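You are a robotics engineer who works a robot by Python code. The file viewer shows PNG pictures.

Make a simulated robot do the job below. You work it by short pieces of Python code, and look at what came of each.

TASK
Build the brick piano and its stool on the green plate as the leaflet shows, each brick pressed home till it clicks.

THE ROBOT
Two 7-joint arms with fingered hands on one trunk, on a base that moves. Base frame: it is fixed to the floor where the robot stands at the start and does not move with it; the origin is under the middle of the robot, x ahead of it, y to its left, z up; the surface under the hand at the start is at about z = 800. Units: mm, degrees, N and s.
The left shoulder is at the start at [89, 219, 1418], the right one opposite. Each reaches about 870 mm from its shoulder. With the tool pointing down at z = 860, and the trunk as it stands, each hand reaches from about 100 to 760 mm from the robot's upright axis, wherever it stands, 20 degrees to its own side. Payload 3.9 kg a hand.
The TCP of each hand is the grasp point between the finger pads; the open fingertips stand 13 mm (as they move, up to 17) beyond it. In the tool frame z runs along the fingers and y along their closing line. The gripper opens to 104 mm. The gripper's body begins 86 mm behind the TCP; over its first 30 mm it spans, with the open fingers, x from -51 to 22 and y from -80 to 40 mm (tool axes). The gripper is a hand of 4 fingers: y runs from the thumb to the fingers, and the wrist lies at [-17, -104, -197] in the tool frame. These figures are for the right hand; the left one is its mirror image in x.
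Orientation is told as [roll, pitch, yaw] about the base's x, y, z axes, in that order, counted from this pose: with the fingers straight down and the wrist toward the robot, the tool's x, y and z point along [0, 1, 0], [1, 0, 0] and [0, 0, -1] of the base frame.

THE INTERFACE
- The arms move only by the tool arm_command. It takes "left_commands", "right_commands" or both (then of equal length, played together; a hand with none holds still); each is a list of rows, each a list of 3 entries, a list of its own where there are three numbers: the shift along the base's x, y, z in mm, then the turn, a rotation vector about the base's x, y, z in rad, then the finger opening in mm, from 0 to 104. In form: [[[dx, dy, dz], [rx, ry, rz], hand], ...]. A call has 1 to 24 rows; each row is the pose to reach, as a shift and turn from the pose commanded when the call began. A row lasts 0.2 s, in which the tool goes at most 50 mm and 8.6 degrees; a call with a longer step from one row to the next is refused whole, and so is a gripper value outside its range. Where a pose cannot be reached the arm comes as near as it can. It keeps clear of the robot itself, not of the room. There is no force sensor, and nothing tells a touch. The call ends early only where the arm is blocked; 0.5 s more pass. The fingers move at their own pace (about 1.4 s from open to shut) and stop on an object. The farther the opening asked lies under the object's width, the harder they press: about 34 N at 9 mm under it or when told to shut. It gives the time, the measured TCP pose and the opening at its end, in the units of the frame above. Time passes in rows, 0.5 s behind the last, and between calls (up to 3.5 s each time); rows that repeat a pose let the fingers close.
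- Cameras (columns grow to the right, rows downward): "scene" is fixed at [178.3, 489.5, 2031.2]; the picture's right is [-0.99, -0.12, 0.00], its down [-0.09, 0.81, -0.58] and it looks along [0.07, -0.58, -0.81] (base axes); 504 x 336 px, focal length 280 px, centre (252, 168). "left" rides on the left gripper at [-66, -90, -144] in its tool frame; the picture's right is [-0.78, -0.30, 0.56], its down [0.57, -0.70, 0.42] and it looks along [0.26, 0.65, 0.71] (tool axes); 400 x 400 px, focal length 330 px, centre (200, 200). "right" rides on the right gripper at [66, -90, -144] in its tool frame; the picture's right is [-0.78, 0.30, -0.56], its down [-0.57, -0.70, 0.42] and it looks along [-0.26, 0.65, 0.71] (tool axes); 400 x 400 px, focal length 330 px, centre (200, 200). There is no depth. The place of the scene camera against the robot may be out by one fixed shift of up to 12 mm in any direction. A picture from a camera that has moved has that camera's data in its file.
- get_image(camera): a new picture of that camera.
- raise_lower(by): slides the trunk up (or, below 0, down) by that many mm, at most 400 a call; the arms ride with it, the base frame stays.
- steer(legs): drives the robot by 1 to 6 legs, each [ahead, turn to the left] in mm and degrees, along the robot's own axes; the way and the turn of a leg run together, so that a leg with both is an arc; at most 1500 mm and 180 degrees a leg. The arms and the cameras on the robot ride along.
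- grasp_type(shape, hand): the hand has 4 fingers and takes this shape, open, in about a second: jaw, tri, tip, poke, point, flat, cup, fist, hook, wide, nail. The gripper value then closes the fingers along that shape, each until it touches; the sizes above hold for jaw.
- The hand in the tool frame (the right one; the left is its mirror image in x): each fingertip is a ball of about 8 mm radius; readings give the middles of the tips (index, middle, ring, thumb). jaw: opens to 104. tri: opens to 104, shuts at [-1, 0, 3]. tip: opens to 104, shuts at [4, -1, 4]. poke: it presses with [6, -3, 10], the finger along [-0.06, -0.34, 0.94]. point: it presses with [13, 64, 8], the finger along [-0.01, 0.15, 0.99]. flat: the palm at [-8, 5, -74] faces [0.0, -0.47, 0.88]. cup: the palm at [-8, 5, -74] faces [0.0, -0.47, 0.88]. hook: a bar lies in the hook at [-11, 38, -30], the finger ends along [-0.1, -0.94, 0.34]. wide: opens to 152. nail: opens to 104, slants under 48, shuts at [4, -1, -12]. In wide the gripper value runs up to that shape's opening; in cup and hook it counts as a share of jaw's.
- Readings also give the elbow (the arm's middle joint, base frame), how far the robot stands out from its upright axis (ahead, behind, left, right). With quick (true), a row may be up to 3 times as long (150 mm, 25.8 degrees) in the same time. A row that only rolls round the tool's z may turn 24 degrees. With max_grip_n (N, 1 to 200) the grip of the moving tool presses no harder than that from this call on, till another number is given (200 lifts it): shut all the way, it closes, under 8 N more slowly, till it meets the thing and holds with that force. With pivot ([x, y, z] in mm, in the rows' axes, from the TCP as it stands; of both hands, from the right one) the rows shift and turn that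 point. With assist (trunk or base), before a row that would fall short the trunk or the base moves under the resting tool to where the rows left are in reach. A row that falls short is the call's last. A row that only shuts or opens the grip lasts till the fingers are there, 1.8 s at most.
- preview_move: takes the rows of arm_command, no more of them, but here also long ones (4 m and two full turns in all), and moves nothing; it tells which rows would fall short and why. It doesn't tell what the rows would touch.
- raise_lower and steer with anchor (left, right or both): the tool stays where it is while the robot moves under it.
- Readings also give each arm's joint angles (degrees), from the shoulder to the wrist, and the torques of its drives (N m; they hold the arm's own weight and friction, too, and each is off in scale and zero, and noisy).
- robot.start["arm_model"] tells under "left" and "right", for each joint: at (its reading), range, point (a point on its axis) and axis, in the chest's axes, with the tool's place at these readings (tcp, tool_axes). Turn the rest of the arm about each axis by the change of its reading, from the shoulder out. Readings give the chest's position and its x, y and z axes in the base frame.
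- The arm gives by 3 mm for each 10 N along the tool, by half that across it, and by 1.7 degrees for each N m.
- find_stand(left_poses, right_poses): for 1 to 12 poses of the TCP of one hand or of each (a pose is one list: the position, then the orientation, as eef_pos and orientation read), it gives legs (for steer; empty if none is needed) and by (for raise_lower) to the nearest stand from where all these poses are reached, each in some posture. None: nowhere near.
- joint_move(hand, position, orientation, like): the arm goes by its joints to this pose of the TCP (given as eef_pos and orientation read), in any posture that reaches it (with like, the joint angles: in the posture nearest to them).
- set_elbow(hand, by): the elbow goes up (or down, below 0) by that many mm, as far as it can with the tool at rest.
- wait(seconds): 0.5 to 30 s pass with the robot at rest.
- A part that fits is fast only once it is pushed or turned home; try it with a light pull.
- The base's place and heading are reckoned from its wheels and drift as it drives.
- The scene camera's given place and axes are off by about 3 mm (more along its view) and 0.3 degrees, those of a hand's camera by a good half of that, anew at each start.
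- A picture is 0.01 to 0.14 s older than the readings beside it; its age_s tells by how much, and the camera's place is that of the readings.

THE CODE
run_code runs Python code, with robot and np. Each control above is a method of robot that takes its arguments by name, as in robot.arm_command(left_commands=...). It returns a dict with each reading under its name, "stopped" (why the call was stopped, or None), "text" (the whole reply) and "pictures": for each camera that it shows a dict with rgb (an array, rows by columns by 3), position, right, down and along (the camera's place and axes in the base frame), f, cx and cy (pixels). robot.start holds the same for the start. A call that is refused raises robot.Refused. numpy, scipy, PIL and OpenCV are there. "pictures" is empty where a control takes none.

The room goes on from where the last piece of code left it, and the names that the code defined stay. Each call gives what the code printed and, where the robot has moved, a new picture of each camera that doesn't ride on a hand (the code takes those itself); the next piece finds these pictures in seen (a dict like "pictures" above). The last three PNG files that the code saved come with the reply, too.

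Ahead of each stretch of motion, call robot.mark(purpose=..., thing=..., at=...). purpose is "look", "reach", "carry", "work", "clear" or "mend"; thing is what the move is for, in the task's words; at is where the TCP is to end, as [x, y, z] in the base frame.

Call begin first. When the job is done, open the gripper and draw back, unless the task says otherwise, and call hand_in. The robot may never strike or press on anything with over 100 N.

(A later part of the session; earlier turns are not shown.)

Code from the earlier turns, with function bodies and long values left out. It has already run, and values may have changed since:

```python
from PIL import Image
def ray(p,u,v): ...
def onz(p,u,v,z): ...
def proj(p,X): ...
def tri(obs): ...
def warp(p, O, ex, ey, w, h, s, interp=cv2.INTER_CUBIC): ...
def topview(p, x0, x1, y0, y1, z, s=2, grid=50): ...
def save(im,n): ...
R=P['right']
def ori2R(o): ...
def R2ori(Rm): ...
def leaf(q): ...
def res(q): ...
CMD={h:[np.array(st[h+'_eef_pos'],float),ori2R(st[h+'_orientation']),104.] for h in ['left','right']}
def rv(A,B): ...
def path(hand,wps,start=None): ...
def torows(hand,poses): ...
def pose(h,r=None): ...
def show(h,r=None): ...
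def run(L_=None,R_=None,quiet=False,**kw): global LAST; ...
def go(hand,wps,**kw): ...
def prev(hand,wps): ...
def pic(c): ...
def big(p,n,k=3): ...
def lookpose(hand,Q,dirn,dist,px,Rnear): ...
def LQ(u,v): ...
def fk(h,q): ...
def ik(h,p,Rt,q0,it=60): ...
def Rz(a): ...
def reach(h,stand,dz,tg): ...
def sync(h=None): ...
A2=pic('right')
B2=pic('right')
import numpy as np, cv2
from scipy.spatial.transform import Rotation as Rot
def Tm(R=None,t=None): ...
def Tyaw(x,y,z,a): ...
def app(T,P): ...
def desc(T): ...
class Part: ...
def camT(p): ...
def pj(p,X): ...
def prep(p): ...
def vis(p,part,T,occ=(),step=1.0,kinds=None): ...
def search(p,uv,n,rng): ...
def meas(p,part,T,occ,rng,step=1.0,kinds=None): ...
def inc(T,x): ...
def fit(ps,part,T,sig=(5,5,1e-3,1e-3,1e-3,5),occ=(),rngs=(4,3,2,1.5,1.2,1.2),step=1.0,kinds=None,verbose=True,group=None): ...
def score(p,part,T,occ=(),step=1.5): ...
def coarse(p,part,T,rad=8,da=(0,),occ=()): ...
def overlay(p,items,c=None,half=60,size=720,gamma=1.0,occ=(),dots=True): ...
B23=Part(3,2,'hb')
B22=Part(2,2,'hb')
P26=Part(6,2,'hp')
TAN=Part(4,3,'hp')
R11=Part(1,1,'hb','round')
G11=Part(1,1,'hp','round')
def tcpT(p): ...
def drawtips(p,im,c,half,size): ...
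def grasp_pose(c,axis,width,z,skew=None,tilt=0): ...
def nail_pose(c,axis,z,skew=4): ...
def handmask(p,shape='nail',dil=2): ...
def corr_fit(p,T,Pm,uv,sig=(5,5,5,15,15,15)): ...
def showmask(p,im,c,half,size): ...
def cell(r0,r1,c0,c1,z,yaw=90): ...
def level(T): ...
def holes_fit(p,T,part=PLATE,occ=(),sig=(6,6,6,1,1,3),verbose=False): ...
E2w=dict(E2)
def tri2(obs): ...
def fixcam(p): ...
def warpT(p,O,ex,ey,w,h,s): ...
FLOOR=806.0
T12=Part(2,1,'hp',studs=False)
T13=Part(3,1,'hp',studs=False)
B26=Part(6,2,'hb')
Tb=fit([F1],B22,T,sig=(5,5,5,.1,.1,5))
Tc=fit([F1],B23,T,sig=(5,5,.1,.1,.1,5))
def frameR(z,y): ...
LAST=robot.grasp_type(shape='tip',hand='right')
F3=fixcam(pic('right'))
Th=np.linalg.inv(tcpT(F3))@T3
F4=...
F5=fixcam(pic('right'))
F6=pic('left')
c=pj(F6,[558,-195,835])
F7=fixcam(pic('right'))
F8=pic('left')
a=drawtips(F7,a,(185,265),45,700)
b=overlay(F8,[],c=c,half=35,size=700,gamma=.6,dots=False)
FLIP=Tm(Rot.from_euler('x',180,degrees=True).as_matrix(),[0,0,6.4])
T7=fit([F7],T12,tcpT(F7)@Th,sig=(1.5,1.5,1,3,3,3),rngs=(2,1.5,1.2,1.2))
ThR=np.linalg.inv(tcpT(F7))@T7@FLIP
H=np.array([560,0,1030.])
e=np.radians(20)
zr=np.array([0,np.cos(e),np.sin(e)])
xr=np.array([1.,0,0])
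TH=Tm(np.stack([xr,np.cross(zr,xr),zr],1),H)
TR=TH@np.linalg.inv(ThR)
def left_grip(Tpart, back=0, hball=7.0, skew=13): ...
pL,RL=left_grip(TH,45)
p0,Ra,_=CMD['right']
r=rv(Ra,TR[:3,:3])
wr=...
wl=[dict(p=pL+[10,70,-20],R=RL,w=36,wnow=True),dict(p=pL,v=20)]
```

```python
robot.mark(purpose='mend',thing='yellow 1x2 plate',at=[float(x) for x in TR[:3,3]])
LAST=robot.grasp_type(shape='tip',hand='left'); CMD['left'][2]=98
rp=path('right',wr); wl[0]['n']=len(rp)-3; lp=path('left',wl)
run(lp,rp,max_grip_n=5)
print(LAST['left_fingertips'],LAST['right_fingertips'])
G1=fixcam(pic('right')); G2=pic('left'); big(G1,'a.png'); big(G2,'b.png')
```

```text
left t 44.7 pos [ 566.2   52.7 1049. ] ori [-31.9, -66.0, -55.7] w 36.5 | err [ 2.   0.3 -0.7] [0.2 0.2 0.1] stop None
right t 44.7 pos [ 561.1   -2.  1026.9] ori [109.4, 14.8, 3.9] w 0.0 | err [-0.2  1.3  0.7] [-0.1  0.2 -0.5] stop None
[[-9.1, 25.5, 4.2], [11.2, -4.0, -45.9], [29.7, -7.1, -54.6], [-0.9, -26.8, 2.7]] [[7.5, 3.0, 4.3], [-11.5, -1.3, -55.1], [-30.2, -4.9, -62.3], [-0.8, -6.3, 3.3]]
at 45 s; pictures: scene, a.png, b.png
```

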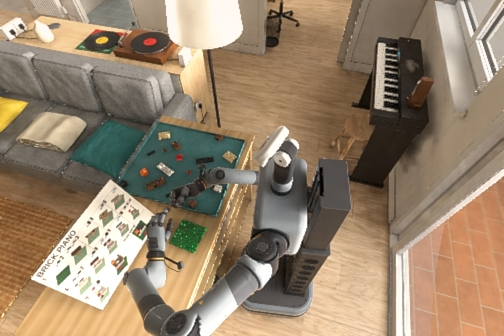

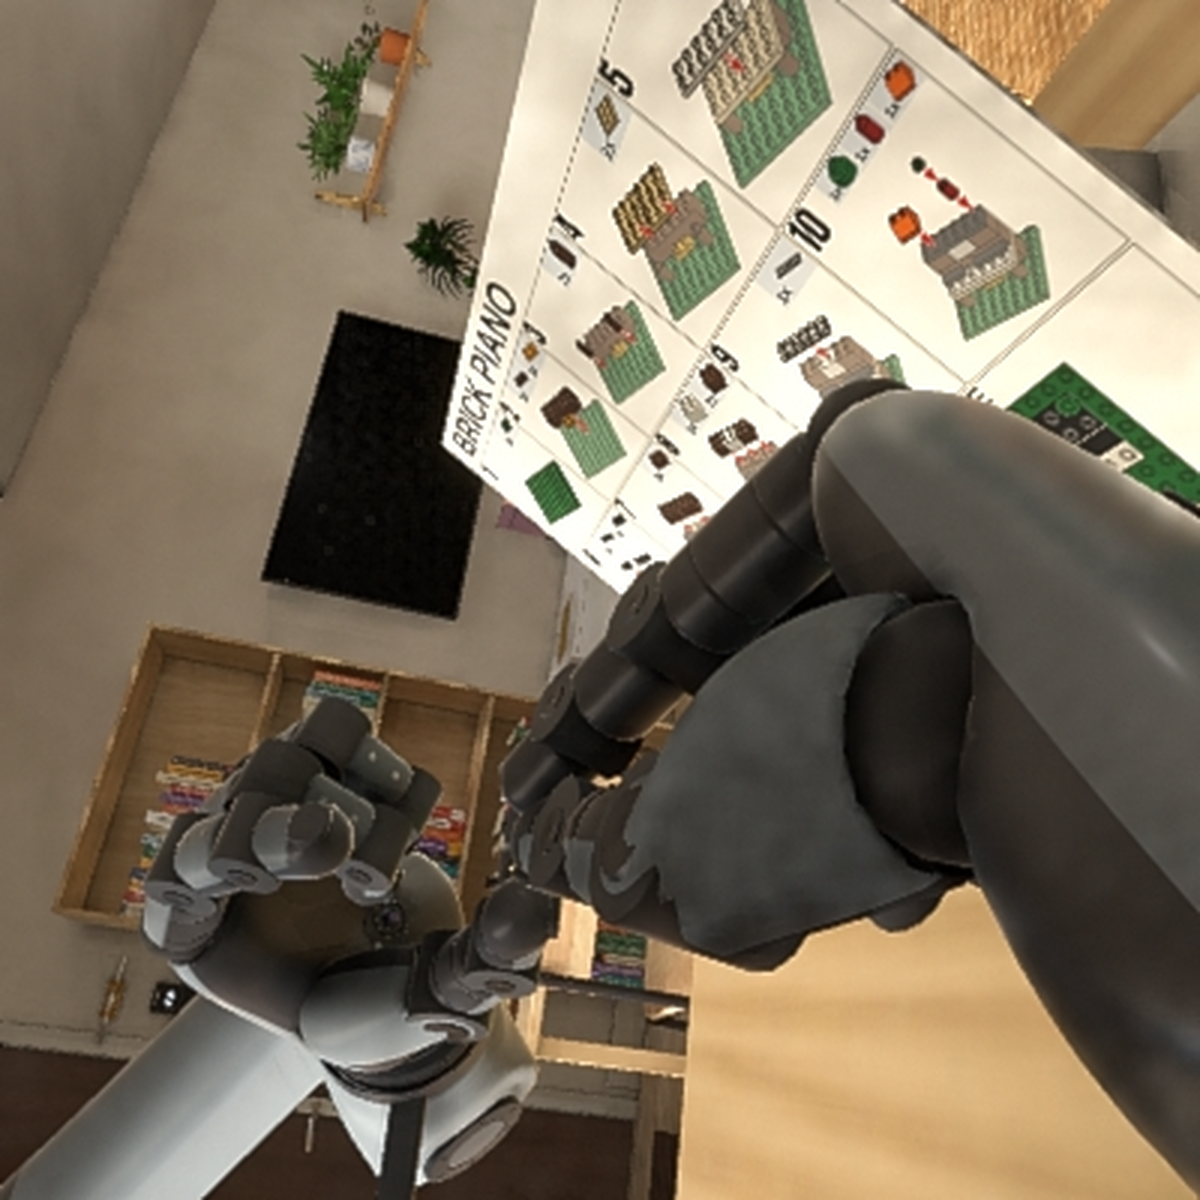

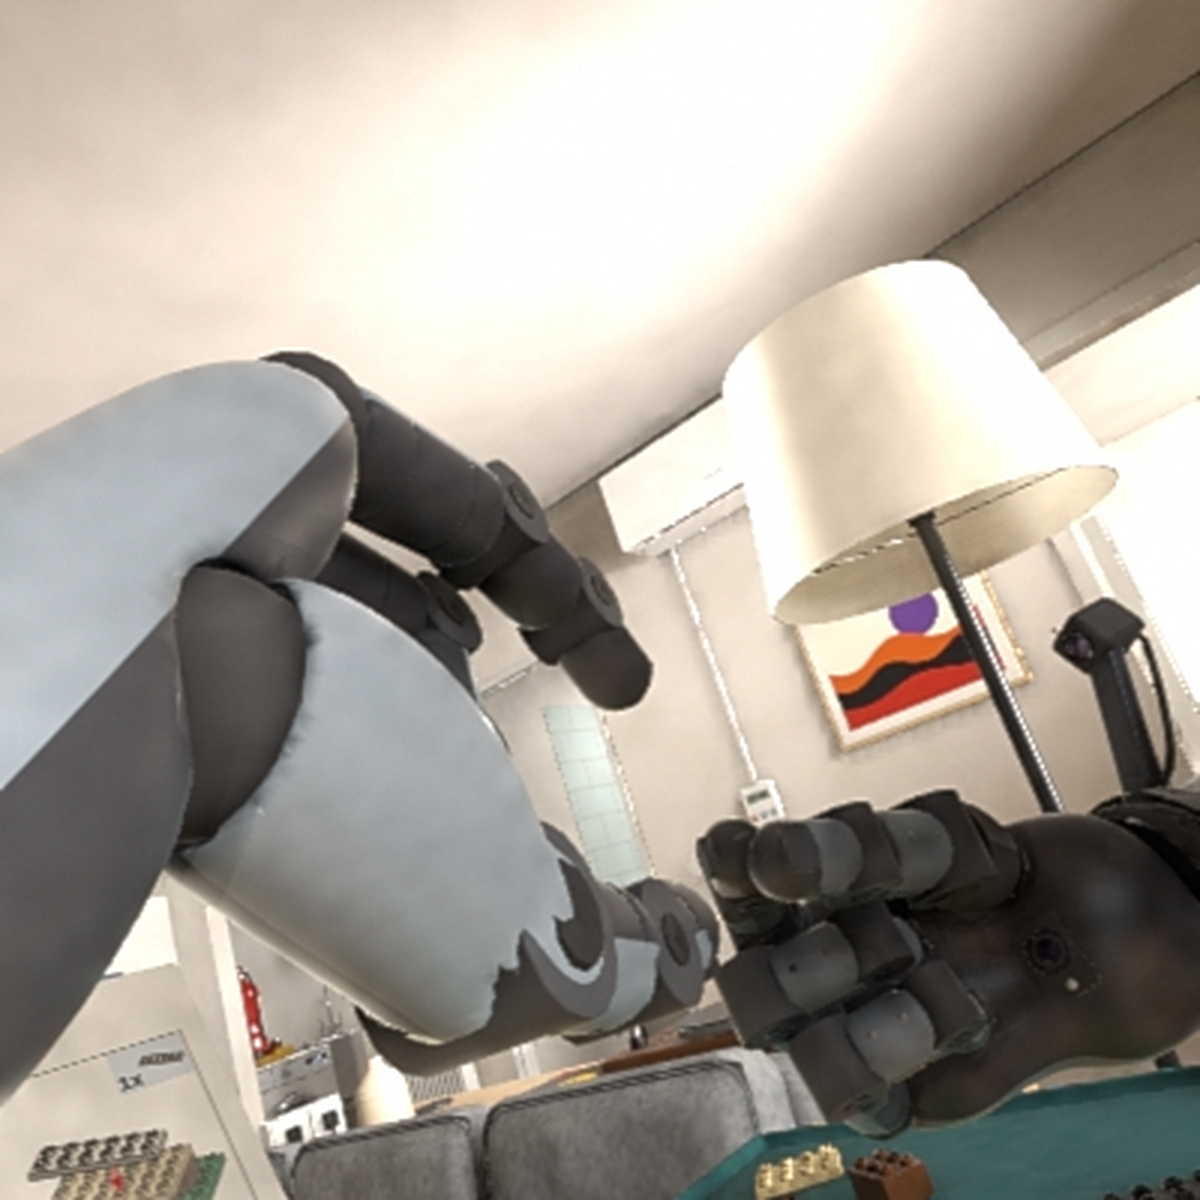

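```python
S3=pic('scene')
im=Image.fromarray(S3['rgb']).crop((110,110,290,290)); im.resize((1260,1260),Image.LANCZOS).save('a.png')
d=S3['rgb'].astype(int); m=(d[...,0]>150)&(d[...,0]-d[...,2]>110)&(d[...,1]>100)&(d[...,1]-d[...,2]>75)
n,lab,stt,cen=cv2.connectedComponentsWithStats(m.astype(np.uint8)); print([(c.round(),s[4]) for c,s in zip(cen[1:],stt[1:])])
print(LAST['text'])
```

```text
[(array([102.,  40.]), np.int32(55)), (array([  9., 111.]), np.int32(507))]
time: 44.7
left_eef_pos: [566.2, 52.7, 1049.0]
left_orientation: [-31.9, -66.0, -55.7]
left_width: 36.5
left_shape: tip
left_fingertips: [[-9.1, 25.5, 4.2], [11.2, -4.0, -45.9], [29.7, -7.1, -54.6], [-0.9, -26.8, 2.7]]
left_joint angles: [87.5, 76.4, -110.7, 103.0, -129.3, -64.5, -127.7]
left_joint torques: [13.71, 4.56, 6.42, -0.36, 0.9, -0.68, 0.0]
left_elbow: [360.9, 445.2, 1236.4]
right_eef_pos: [561.1, -2.0, 1026.9]
right_orientation: [109.4, 14.8, 3.9]
right_width: 0.0
right_shape: tip
right_fingertips: [[7.5, 3.0, 4.3], [-11.5, -1.3, -55.1], [-30.2, -4.9, -62.3], [-0.8, -6.3, 3.3]]
right_joint angles: [-13.4, 14.7, -18.3, 135.3, 69.8, -36.4, 64.2]
right_joint torques: [4.63, 0.0, 0.47, 8.24, 0.09, 0.64, -0.25]
right_elbow: [122.0, -287.8, 885.9]
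left joints allow a turn about the tool's z of: [80.0, -100.0]
right joints allow a turn about the tool's z of: [160.0, -60.0]
trunk travel left (down, up): [-622.0, 318.0]
robot x, y, heading: [98.0, -0.8, 0.1]
stands out: [554.0, 235.0, 526.0, 350.0]
chest position: [98.6, 0.6, 1169.2]
chest axes: [[1.0, -0.0013, -0.0001], [0.0013, 1.0, -0.0002], [0.0001, 0.0002, 1.0]]
at 45 s; pictures: a.png
```

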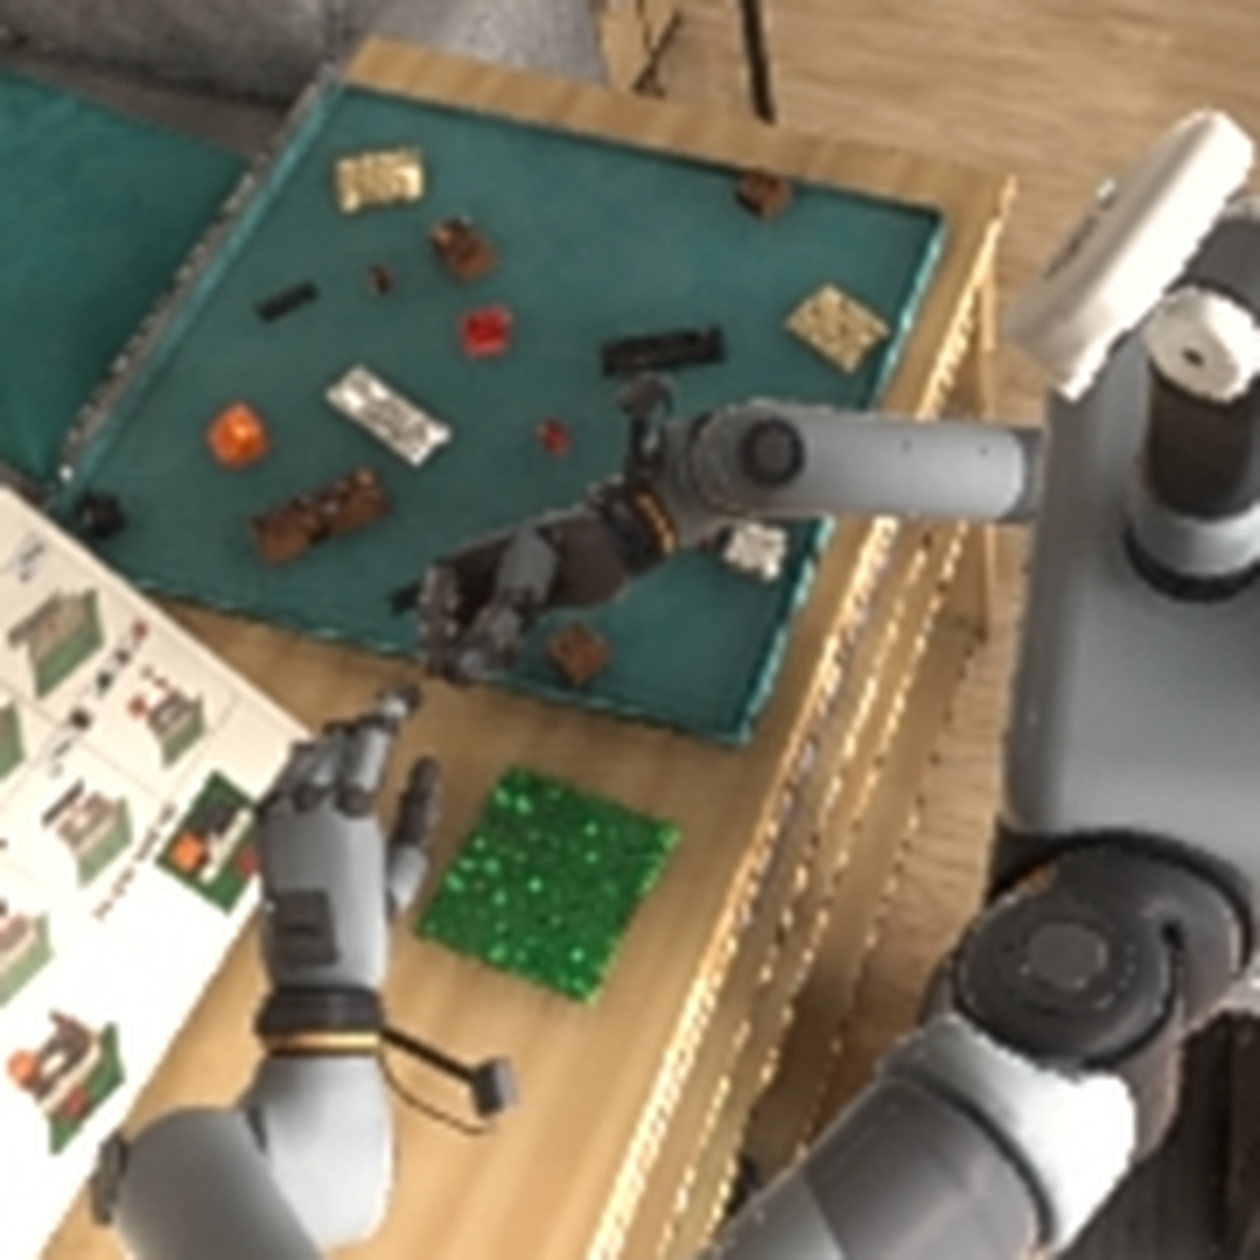

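```python
pg,Rg=grasp_pose([545,-215],0,32,895)
robot.mark(purpose='mend',thing='yellow 1x2 plate',at=[float(x) for x in pg])
p0,Ra,_=CMD['right']; r=rv(Ra,Rg)
go('right',[dict(p=p0*.6+pg*.4+[0,-10,25],R=Rot.from_rotvec(r*.45).as_matrix()@Ra,w=44,wnow=True),dict(p=pg,R=Rg)])
H1=fixcam(pic('right')); big(H1,'a.png')
```

```text
right t 48.3 pos [ 545.8 -218.   898.5] ori [-0.1, -0.2, -9.3] w 44.2 | err [0.9 1.7 0.2] [-0.1 -0.2  0.2] stop None
at 48 s; pictures: scene, a.png
```

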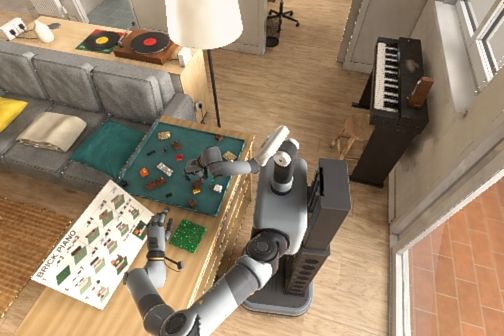

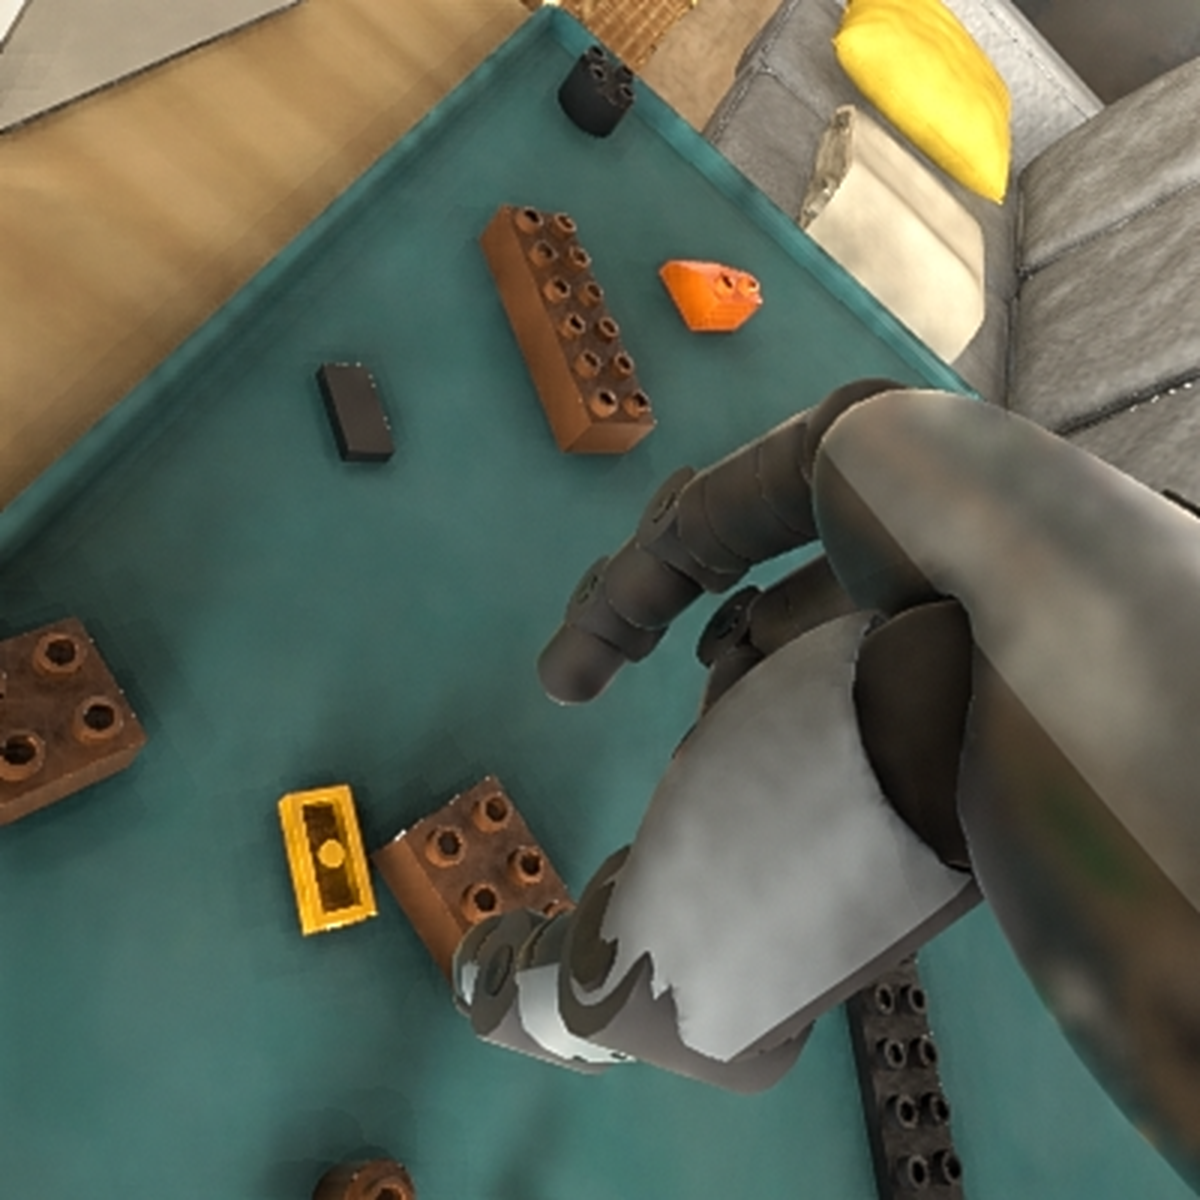

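```python
def onz2(p,u,v,z):
    T=camT(p); d=T[:3,:3]@np.array([(u-p['cx'])/p['f'],(v-p['cy'])/p['f'],1]); return T[:3,3]+d*(z-T[2,3])/d[2]
handmask(H1,'tip')
X=onz2(H1,331/3,853/3,816.5)
T=coarse(H1,T12,Tyaw(X[0],X[1],FLOOR+4.1,25),3,range(-10,11,2)); Tu=fit([H1],T12,T,sig=(5,5,.5,.1,.1,5))
pg,Rg=grasp_pose(Tu[:2,3],desc(Tu)[5],32,FLOOR+9.3)
robot.mark(purpose='mend',thing='yellow 1x2 plate',at=[float(x) for x in pg])
go('right',[dict(p=pg+[0,0,24],R=Rg,w=42,v=30),dict(p=pg,v=8)])
print(LAST['right_fingertips'],LAST['right_joint torques'],LAST['chest position'])
H2=fixcam(pic('right')); handmask(H2,'tip'); print(desc(tcpT(H2)),CMD['right'][0])
T=coarse(H2,T12,Tu,4); T=fit([H2],T12,T,sig=(5,5,1.5,.1,.1,5)); print(desc(np.linalg.inv(tcpT(H2))@T))
save(drawtips(H2,overlay(H2,[(T12,T)],c=(190,270),half=70,size=800,gamma=.6),(190,270),70,800),'a.png')
```

```text
fit [ 550.32 -198.72  810.15   -0.     -0.     32.13] sd [0.24 0.19 0.49 0.1  0.1  0.84] n 144 inl 0.82
right t 50.2 pos [ 553.7 -202.5  822.5] ori [-0.3, -0.2, 22.9] w 43.4 | err [1.  0.2 3.9] [-0.2 -0.3  0.2] stop None
[[9.8, 28.0, 4.0], [-11.0, -3.4, -45.6], [-29.8, -7.7, -55.4], [-0.4, -29.9, 3.9]] [4.53, 3.76, 3.34, 6.4, -0.75, 0.49, -0.12] [98.3, 0.8, 1170.3]
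[ 553.96 -202.4   820.61  179.9     0.22  112.94] [ 552.73793998 -202.69428034  818.6       ]
fit [ 551.48 -199.95  810.47    0.     -0.01   32.32] sd [0.64 0.19 0.93 0.1  0.1  0.7 ] n 141 inl 0.80
[   3.26   -1.34   10.13 -179.76   -0.06   80.62]
at 50 s; pictures: scene, a.png
```

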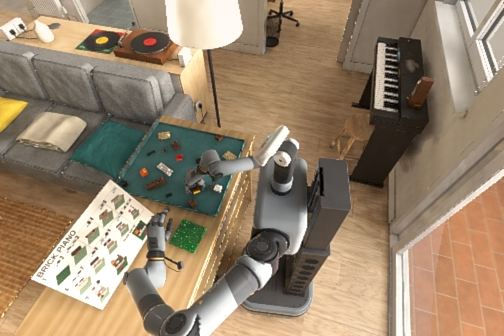

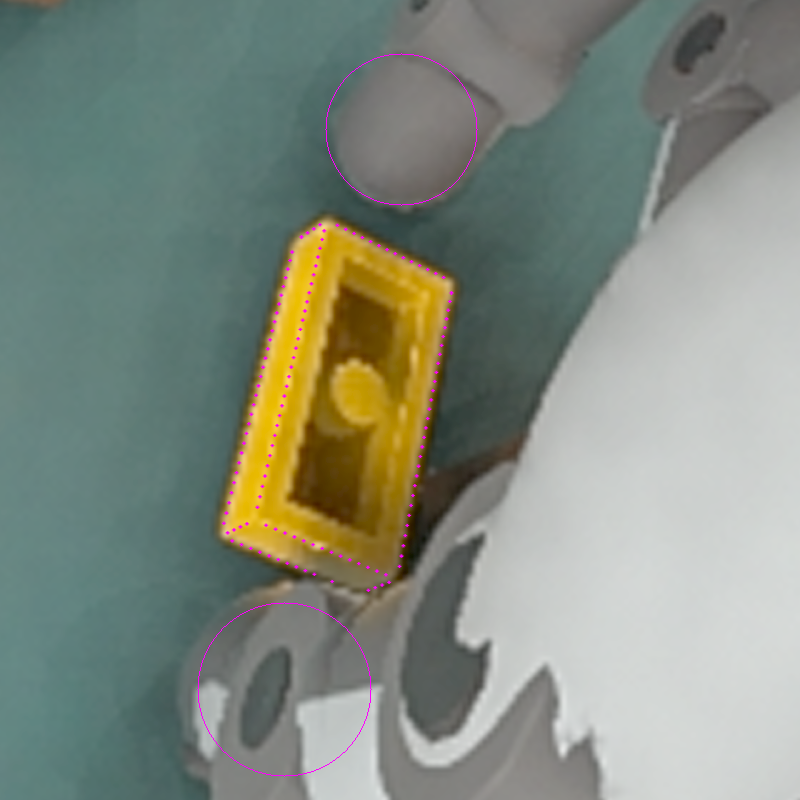

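```python
def tipsep():
    t=np.array(LAST['right_fingertips']); return (t[0],t[3],round(np.linalg.norm(t[0]-t[3]),1),t[1])
go('right',[dict(p=CMD['right'][0]+[0,0,1.0],w=27,wnow=True),dict(n=3)],max_grip_n=5)
print(tipsep(),LAST['right_joint torques'])
H3=fixcam(pic('right'))
save(drawtips(H3,overlay(H3,[],c=(185,270),half=55,size=800,gamma=.6,dots=False),(185,270),55,800),'a.png')
```

```text
right t 51.5 pos [ 552.1 -203.4  822.4] ori [-0.3, -0.2, 22.8] w 27.8 | err [-0.6 -0.7  2.8] [-0.2 -0.3  0.1] stop None
(array([ 9.4, 20.5,  3.7]), array([  0.5, -22. ,   3.4]), np.float64(43.4), array([-11. ,  -3.4, -45.6])) [4.44, 3.81, 3.12, 6.4, -0.66, 0.34, -0.19]
at 51 s; pictures: scene, a.png
```

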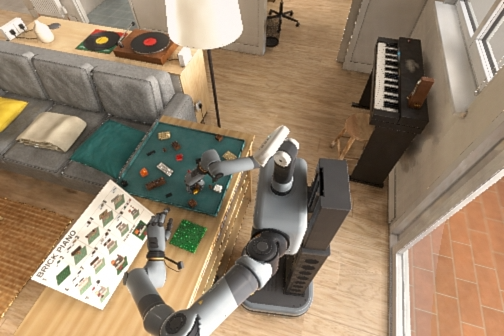

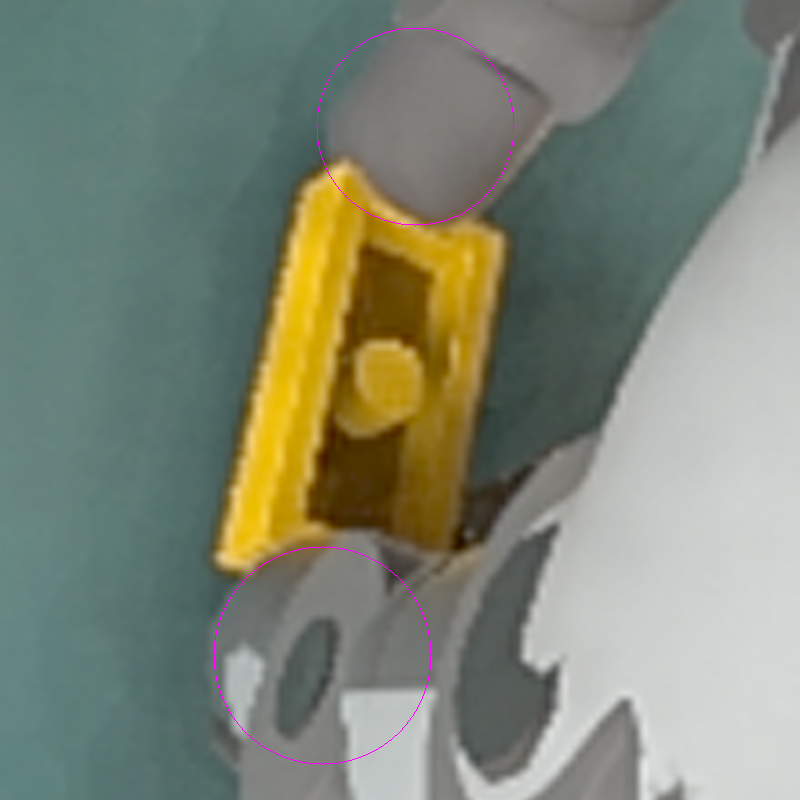

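```python
go('right',[dict(p=CMD['right'][0]+[0,0,12],v=6)])
print(tipsep())
H4=fixcam(pic('right'))
LAST=robot.wait(seconds=1.5); print(tipsep(),LAST['right_width'])
H5=fixcam(pic('right'))
save(np.hstack([overlay(p,[],c=(185,270),half=50,size=600,gamma=.6,dots=False) for p in (H3,H4,H5)]),'a.png')
```

```text
right t 52.3 pos [ 551.3 -202.9  831.9] ori [-0.3, -0.2, 22.8] w 25.4 | err [-1.4 -0.2  0.3] [-0.2 -0.3  0.1] stop None
(array([ 7.5, 18.6,  4.6]), array([  0.3, -18.8,   1.8]), np.float64(38.2), array([-10.7,  -3.7, -49.8]))
(array([ 8.9, 20.3,  3.4]), array([ -0.4, -23. ,   3.2]), np.float64(44.3), array([-10.8,  -2.3, -45.4])) 26.5
at 54 s; pictures: scene, a.png
```

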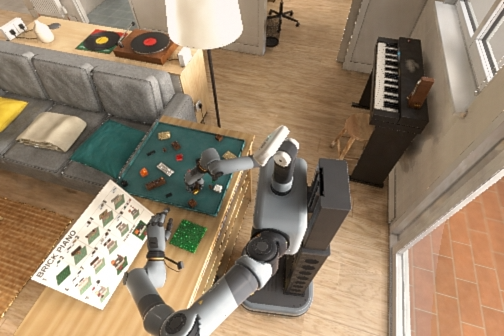

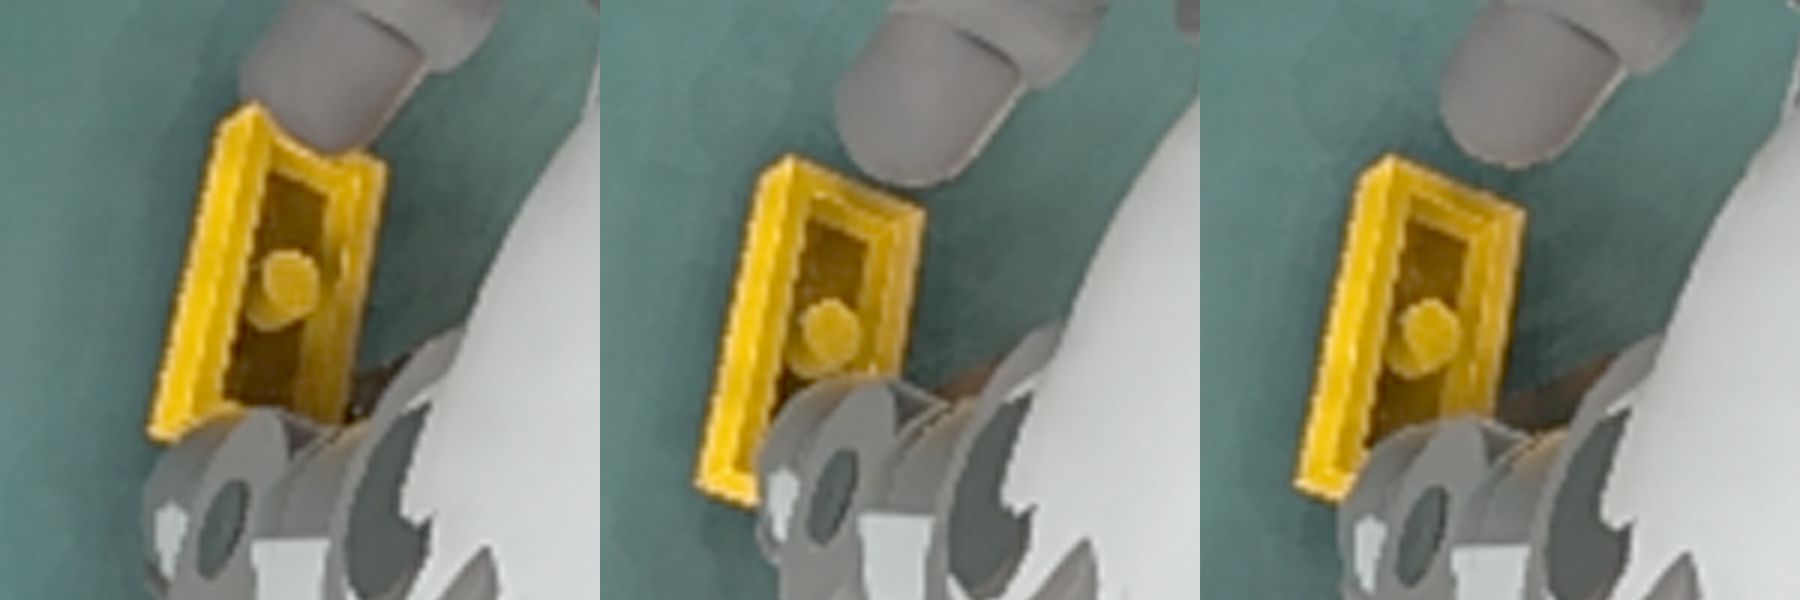

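```python
SL=Part(2,2,'hb','slope'); R22=Part(2,2,'hb','round'); P22=Part(2,2,'hp')
for p in (A2,B2):
    p.pop('T',None); fixcam(p)
Rc=dict(R); fixcam(Rc)
def find(p,part,u,v,yaw,da=range(-12,13,3),rad=5,z=FLOOR):
    X=onz2(p,u,v,z+part.h*0.7); T=coarse(p,part,Tyaw(X[0],X[1],z,yaw),rad,da); return fit([p],part,T,sig=(5,5,.01,.01,.01,5),verbose=False)
PT={}
PT['b26']=(B26,find(H1,B26,565/3,325/3,40)); PT['t12']=(T12,find(H1,T12,356/3,410/3,28)); PT['stool']=(R22,find(H1,R22,600/3,92/3,0,range(-45,46,5)))
PT['or']=(SL,find(H1,SL,715/3,295/3,-60,range(-60,61,6)))
PT['b22L']=(B22,Tb); PT['b23N']=(B23,Tc)
PT['w22']=(B22,find(B2,B22,185/3,65/3,-11)); PT['legN']=(R11,find(B2,R11,322/3,130/3,0,(0,))); PT['green']=(G11,find(B2,G11,283/3,235/3,0,(0,)))
PT['k26']=(P26,find(B2,P26,505/3,680/3,16)); PT['red']=(R11,find(A2,R11,397/3,680/3,0,(0,)))
PT['w26']=(P26,find(Rc,P26,358/3,285/3,-30)); PT['r22']=(P22,find(Rc,P22,459/3,450/3,15)); PT['legF']=(R11,find(Rc,R11,580/3,385/3,0,(0,)))
PT['t13']=(T13,find(Rc,T13,576/3,300/3,35)); PT['b23F']=(B23,find(Rc,B23,600/3,482/3,-35)); PT['tanN']=(TAN,find(Rc,TAN,225/3,995/3,-33))
for k,(pt,T) in PT.items(): print(k,desc(T))
save(overlay(H1,[PT[k] for k in('b26','t12','stool','or')],c=(185,90),half=90,size=900,gamma=.6),'a.png')
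save(overlay(Rc,[PT[k] for k in('w26','r22','legF','t13','b23F')],c=(150,130),half=80,size=900,gamma=.6),'b.png')
```

```text
b26 [ 767.51 -217.2   806.      0.      0.     36.16]
t12 [ 683.03 -162.    806.     -0.      0.     35.22]
stool [ 926.54 -198.82  806.     -0.     -0.     11.54]
or [ 847.28 -280.84  806.     -0.     -0.    -23.4 ]
b22L [ 553.72 -129.43  805.39    0.01    0.     51.79]
b23N [ 555.11 -240.78  806.     -0.     -0.     52.63]
w22 [ 445.19 -223.91  806.      0.      0.    -11.46]
legN [ 485.29 -231.81  806.      0.      0.      0.  ]
green [ 478.58 -270.12  806.     -0.     -0.      0.  ]
k26 [ 551.8  -401.15  806.     -0.      0.     16.26]
red [ 612.67 -305.19  806.      0.      0.      0.  ]
w26 [ 752.4  -314.82  806.      0.     -0.    -31.71]
r22 [ 697.66 -403.27  806.      0.      0.     21.69]
legF [ 791.57 -440.58  806.      0.     -0.      0.  ]
t13 [ 863.21 -414.02  806.      0.      0.     42.14]
b23F [ 735.95 -478.66  806.     -0.      0.    -44.14]
tanN [ 421.57 -437.74  806.      0.     -0.    -33.86]
at 54 s; pictures: a.png, b.png
```

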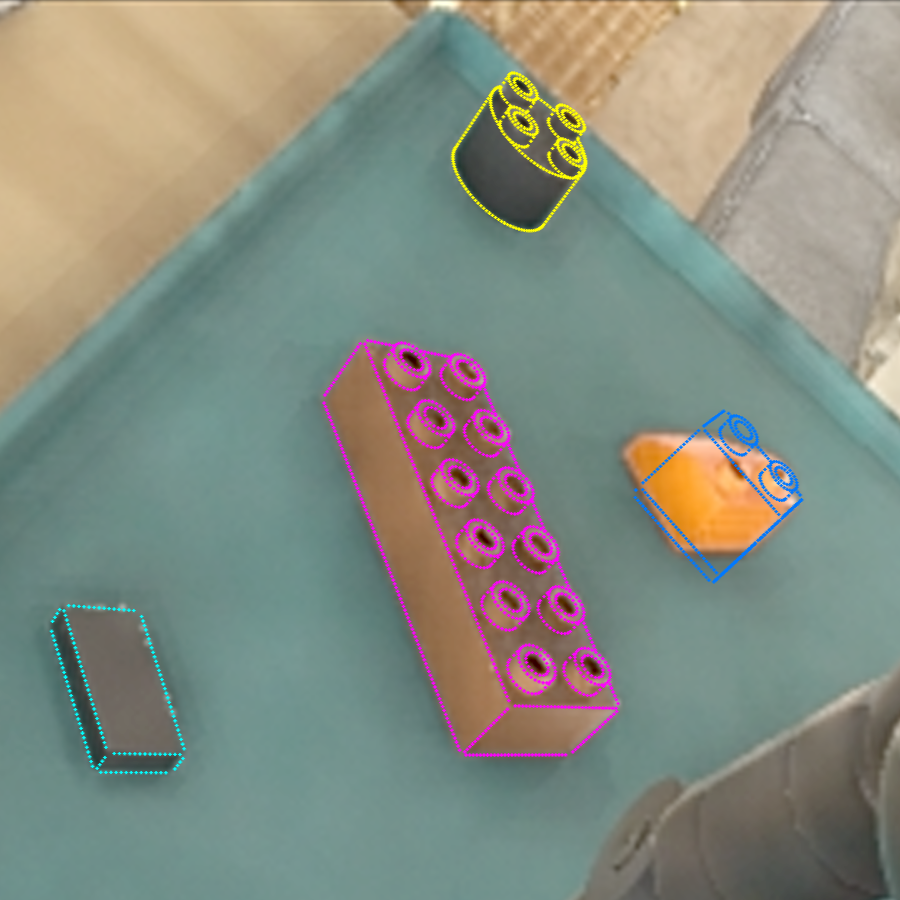

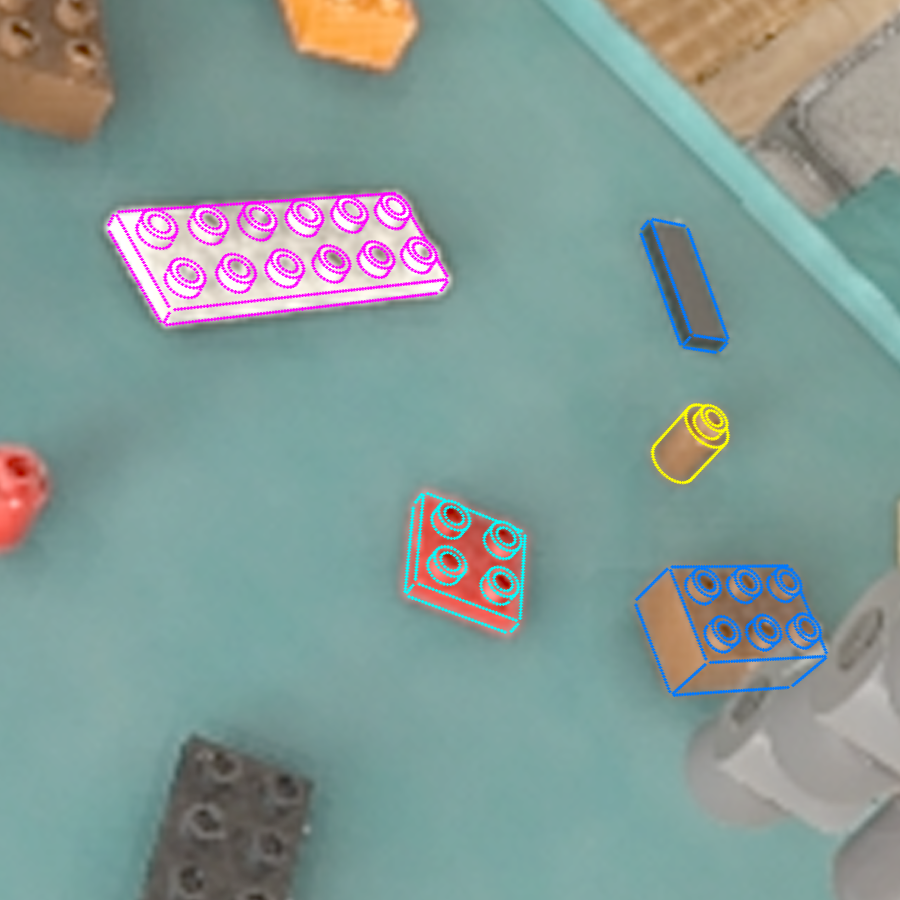

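```python
handmask(H5,'tip'); T=coarse(H5,T12,Tu,3,(-4,-2,0,2,4)); Tu=fit([H5],T12,T,sig=(5,5,.5,.1,.1,5))
pg,Rg=nail_pose(Tu[:2,3],desc(Tu)[5],FLOOR+8.0,skew=8)
robot.mark(purpose='mend',thing='yellow 1x2 plate',at=[float(x) for x in pg])
go('right',[dict(p=CMD['right'][0]+[0,0,16],R=Rg,w=42)])
LAST=robot.grasp_type(shape='nail',hand='right'); CMD['right'][2]=98
go('right',[dict(p=pg+[0,0,28],w=42,wnow=True,n=5),dict(p=pg,v=8)])
print(tipsep(),LAST['right_joint torques'])
J1=fixcam(pic('right')); handmask(J1); T=coarse(J1,T12,Tu,3); T=fit([J1],T12,T,sig=(5,5,1.5,.1,.1,5)); print(desc(np.linalg.inv(tcpT(J1))@T))
save(drawtips(J1,overlay(J1,[(T12,T)],c=(200,260),half=70,size=800,gamma=.6),(200,260),70,800),'a.png')
```

```text
fit [ 549.36 -200.82  810.14    0.     -0.     35.46] sd [0.4  0.17 0.48 0.1  0.1  0.81] n 104 inl 0.91
right t 54.5 pos [ 551.7 -201.2  847.9] ori [-0.3, -0.2, 27.3] w 40.4 | err [-1.   1.5  0.3] [-0.2 -0.3 -0.2] stop None
right t 57.5 pos [ 551.9 -203.5  804. ] ori [-0.4, -0.3, 27.3] w 42.9 | err [-0.5  0.9  2.2] [-0.2 -0.5 -0.2] stop None
(array([  9.9,  28.4, -11.3]), array([  1.1, -30.3, -13.1]), np.float64(59.4), array([-10.8,  -2.3, -45.4])) [3.39, 4.23, 3.24, 6.38, -0.6, 0.03, -0.19]
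fit [ 548.8  -202.48  810.36    0.01   -0.01   35.53] sd [0.63 0.16 0.81 0.1  0.1  0.67] n 144 inl 0.81
[   3.53   -1.92   -7.53 -179.68   -0.23   81.78]
at 57 s; pictures: scene, a.png
```

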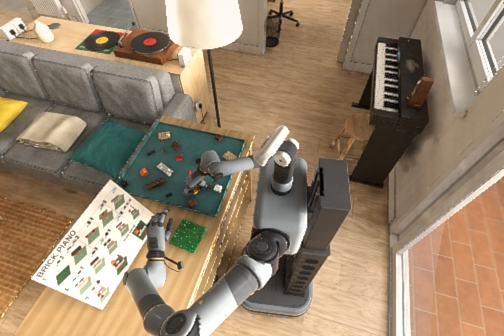

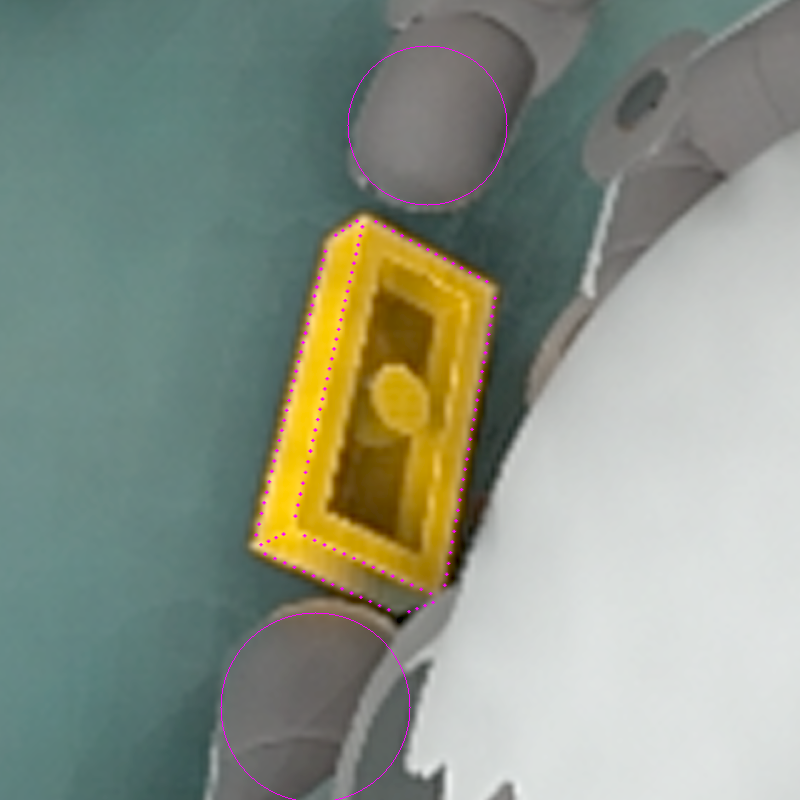

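```python
go('right',[dict(w=0)],max_grip_n=5); print(tipsep())
go('right',[dict(n=3)]); print(tipsep())
J2=fixcam(pic('right'))
go('right',[dict(p=CMD['right'][0]+[0,0,14],v=7)]); print(tipsep())
J3=fixcam(pic('right'))
LAST=robot.wait(seconds=2); print(tipsep(),LAST['right_width'])
J4=fixcam(pic('right'))
save(np.hstack([overlay(p,[],c=(195,260),half=50,size=600,gamma=.6,dots=False) for p in (J2,J3,J4)]),'a.png')
```

```text
right t 58.2 pos [ 551.4 -203.5  803.6] ori [-0.3, -0.3, 27.2] w 34.0 | err [-1.   0.9  1.8] [-0.1 -0.4 -0.3] stop None
(array([  8.9,  21.9, -12.2]), array([  0.5, -24.5, -12.8]), np.float64(47.2), array([-10.8,  -2.3, -45.4]))
right t 59.4 pos [ 550.9 -203.1  803.1] ori [-0.3, -0.2, 27.2] w 20.9 | err [-1.5  1.3  1.3] [-0.2 -0.3 -0.3] stop None
(array([  8.9,  16.1, -12.3]), array([  1. , -19.8, -12.9]), np.float64(36.8), array([-10.7,  -3.3, -50.2]))
right t 60.3 pos [ 552.3 -205.   816.7] ori [-0.4, -0.3, 27.2] w 19.1 | err [-0.1 -0.6  0.9] [-0.2 -0.5 -0.3] stop None
(array([  8.7,  16.2, -11.1]), array([ -0.2, -19.7, -12.5]), np.float64(37.0), array([-10.4,  -3.4, -55.2]))
(array([  8.7,  16.2, -11.1]), array([ -0.2, -19.7, -12.5]), np.float64(37.0), array([-11.8,  -2.3, -55.5])) 19.0
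at 62 s; pictures: scene, a.png
```

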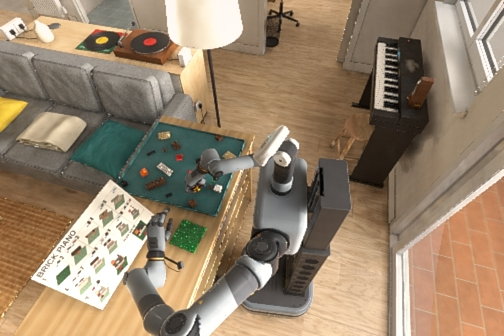

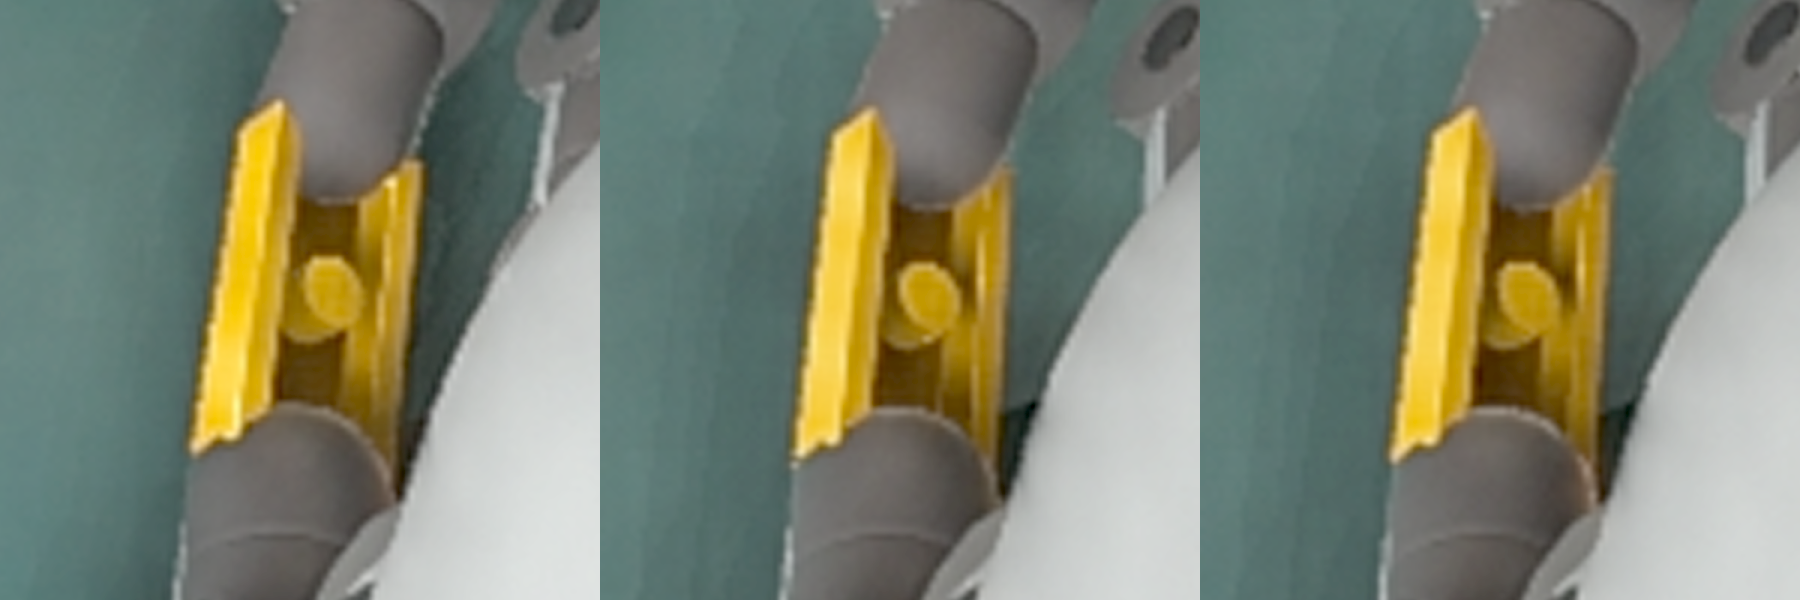

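```python
def ymask(p):
    d=p['rgb'].astype(float); return np.clip(((d[...,0]-d[...,2])/(d[...,0]+d[...,2]+20)-0.15)/0.3,0,1)
def fit_up(p,Th0,shape='nail'):
    handmask(p,shape,0); p['mask'][:, :int(pj(p,app(tcpT(p)@Th0,[[16,8,3],[-16,8,3]]))[:,0].min())]=False
    T=fit([p],T12,tcpT(p)@Th0,sig=(1.5,1.5,1,4,4,4),rngs=(3,2,1.5,1.2,1.2),verbose=False); return np.linalg.inv(tcpT(p))@T
Th0=np.linalg.inv(tcpT(J1))@T; Th0=inc(Th0,np.array([0,0,0,0,0,-4.]))
for nm,p in (('J2',J2),('J3',J3),('J4',J4)):
    Th0=fit_up(p,Th0); m=ymask(p)[220:300,160:230]; jj,ii=np.mgrid[220:300,160:230]
    print(nm,desc(Th0),(m*ii).sum()/m.sum(),(m*jj).sum()/m.sum(),m.sum())
for nm,p in (('F3',F3),('F4',F4),('F5',F5),('F7',F7)):
    m=ymask(p)[230:315,155:215]; jj,ii=np.mgrid[230:315,155:215]; print(nm,(m*ii).sum()/m.sum(),(m*jj).sum()/m.sum(),m.sum())
ThJ=Th0
save(np.hstack([overlay(p,[(T12,tcpT(p)@ThJ)],c=(195,260),half=40,size=600,gamma=.6) for p in (J2,J3,J4)]),'a.png')
save(np.hstack([overlay(p,[],c=(185,270),half=40,size=600,gamma=.6,dots=False) for p in (F3,F4,F7)]),'b.png')
```

```text
J2 [   3.64   -1.67   -7.68 -178.38   -0.53   76.85] 196.01283788179964 258.76114210647876 1597.5250043137253
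J3 [   3.99   -1.42   -7.59 -177.86   -1.95   75.65] 194.97746472916015 259.7703764956536 1498.2443518064033
J4 [   4.05   -1.44   -7.57 -177.89   -2.04   75.85] 194.92089102344653 260.0345309161495 1510.2749742760952
F3 179.1308184294586 270.82821558712055 1214.4179700088657
F4 180.0083993530095 270.525681392766 1247.2890978278206
F5 179.99819958331406 270.5204996807544 1242.3787233040061
F7 179.65447797924136 270.533635845744 1276.5615498315653
at 62 s; pictures: a.png, b.png
```

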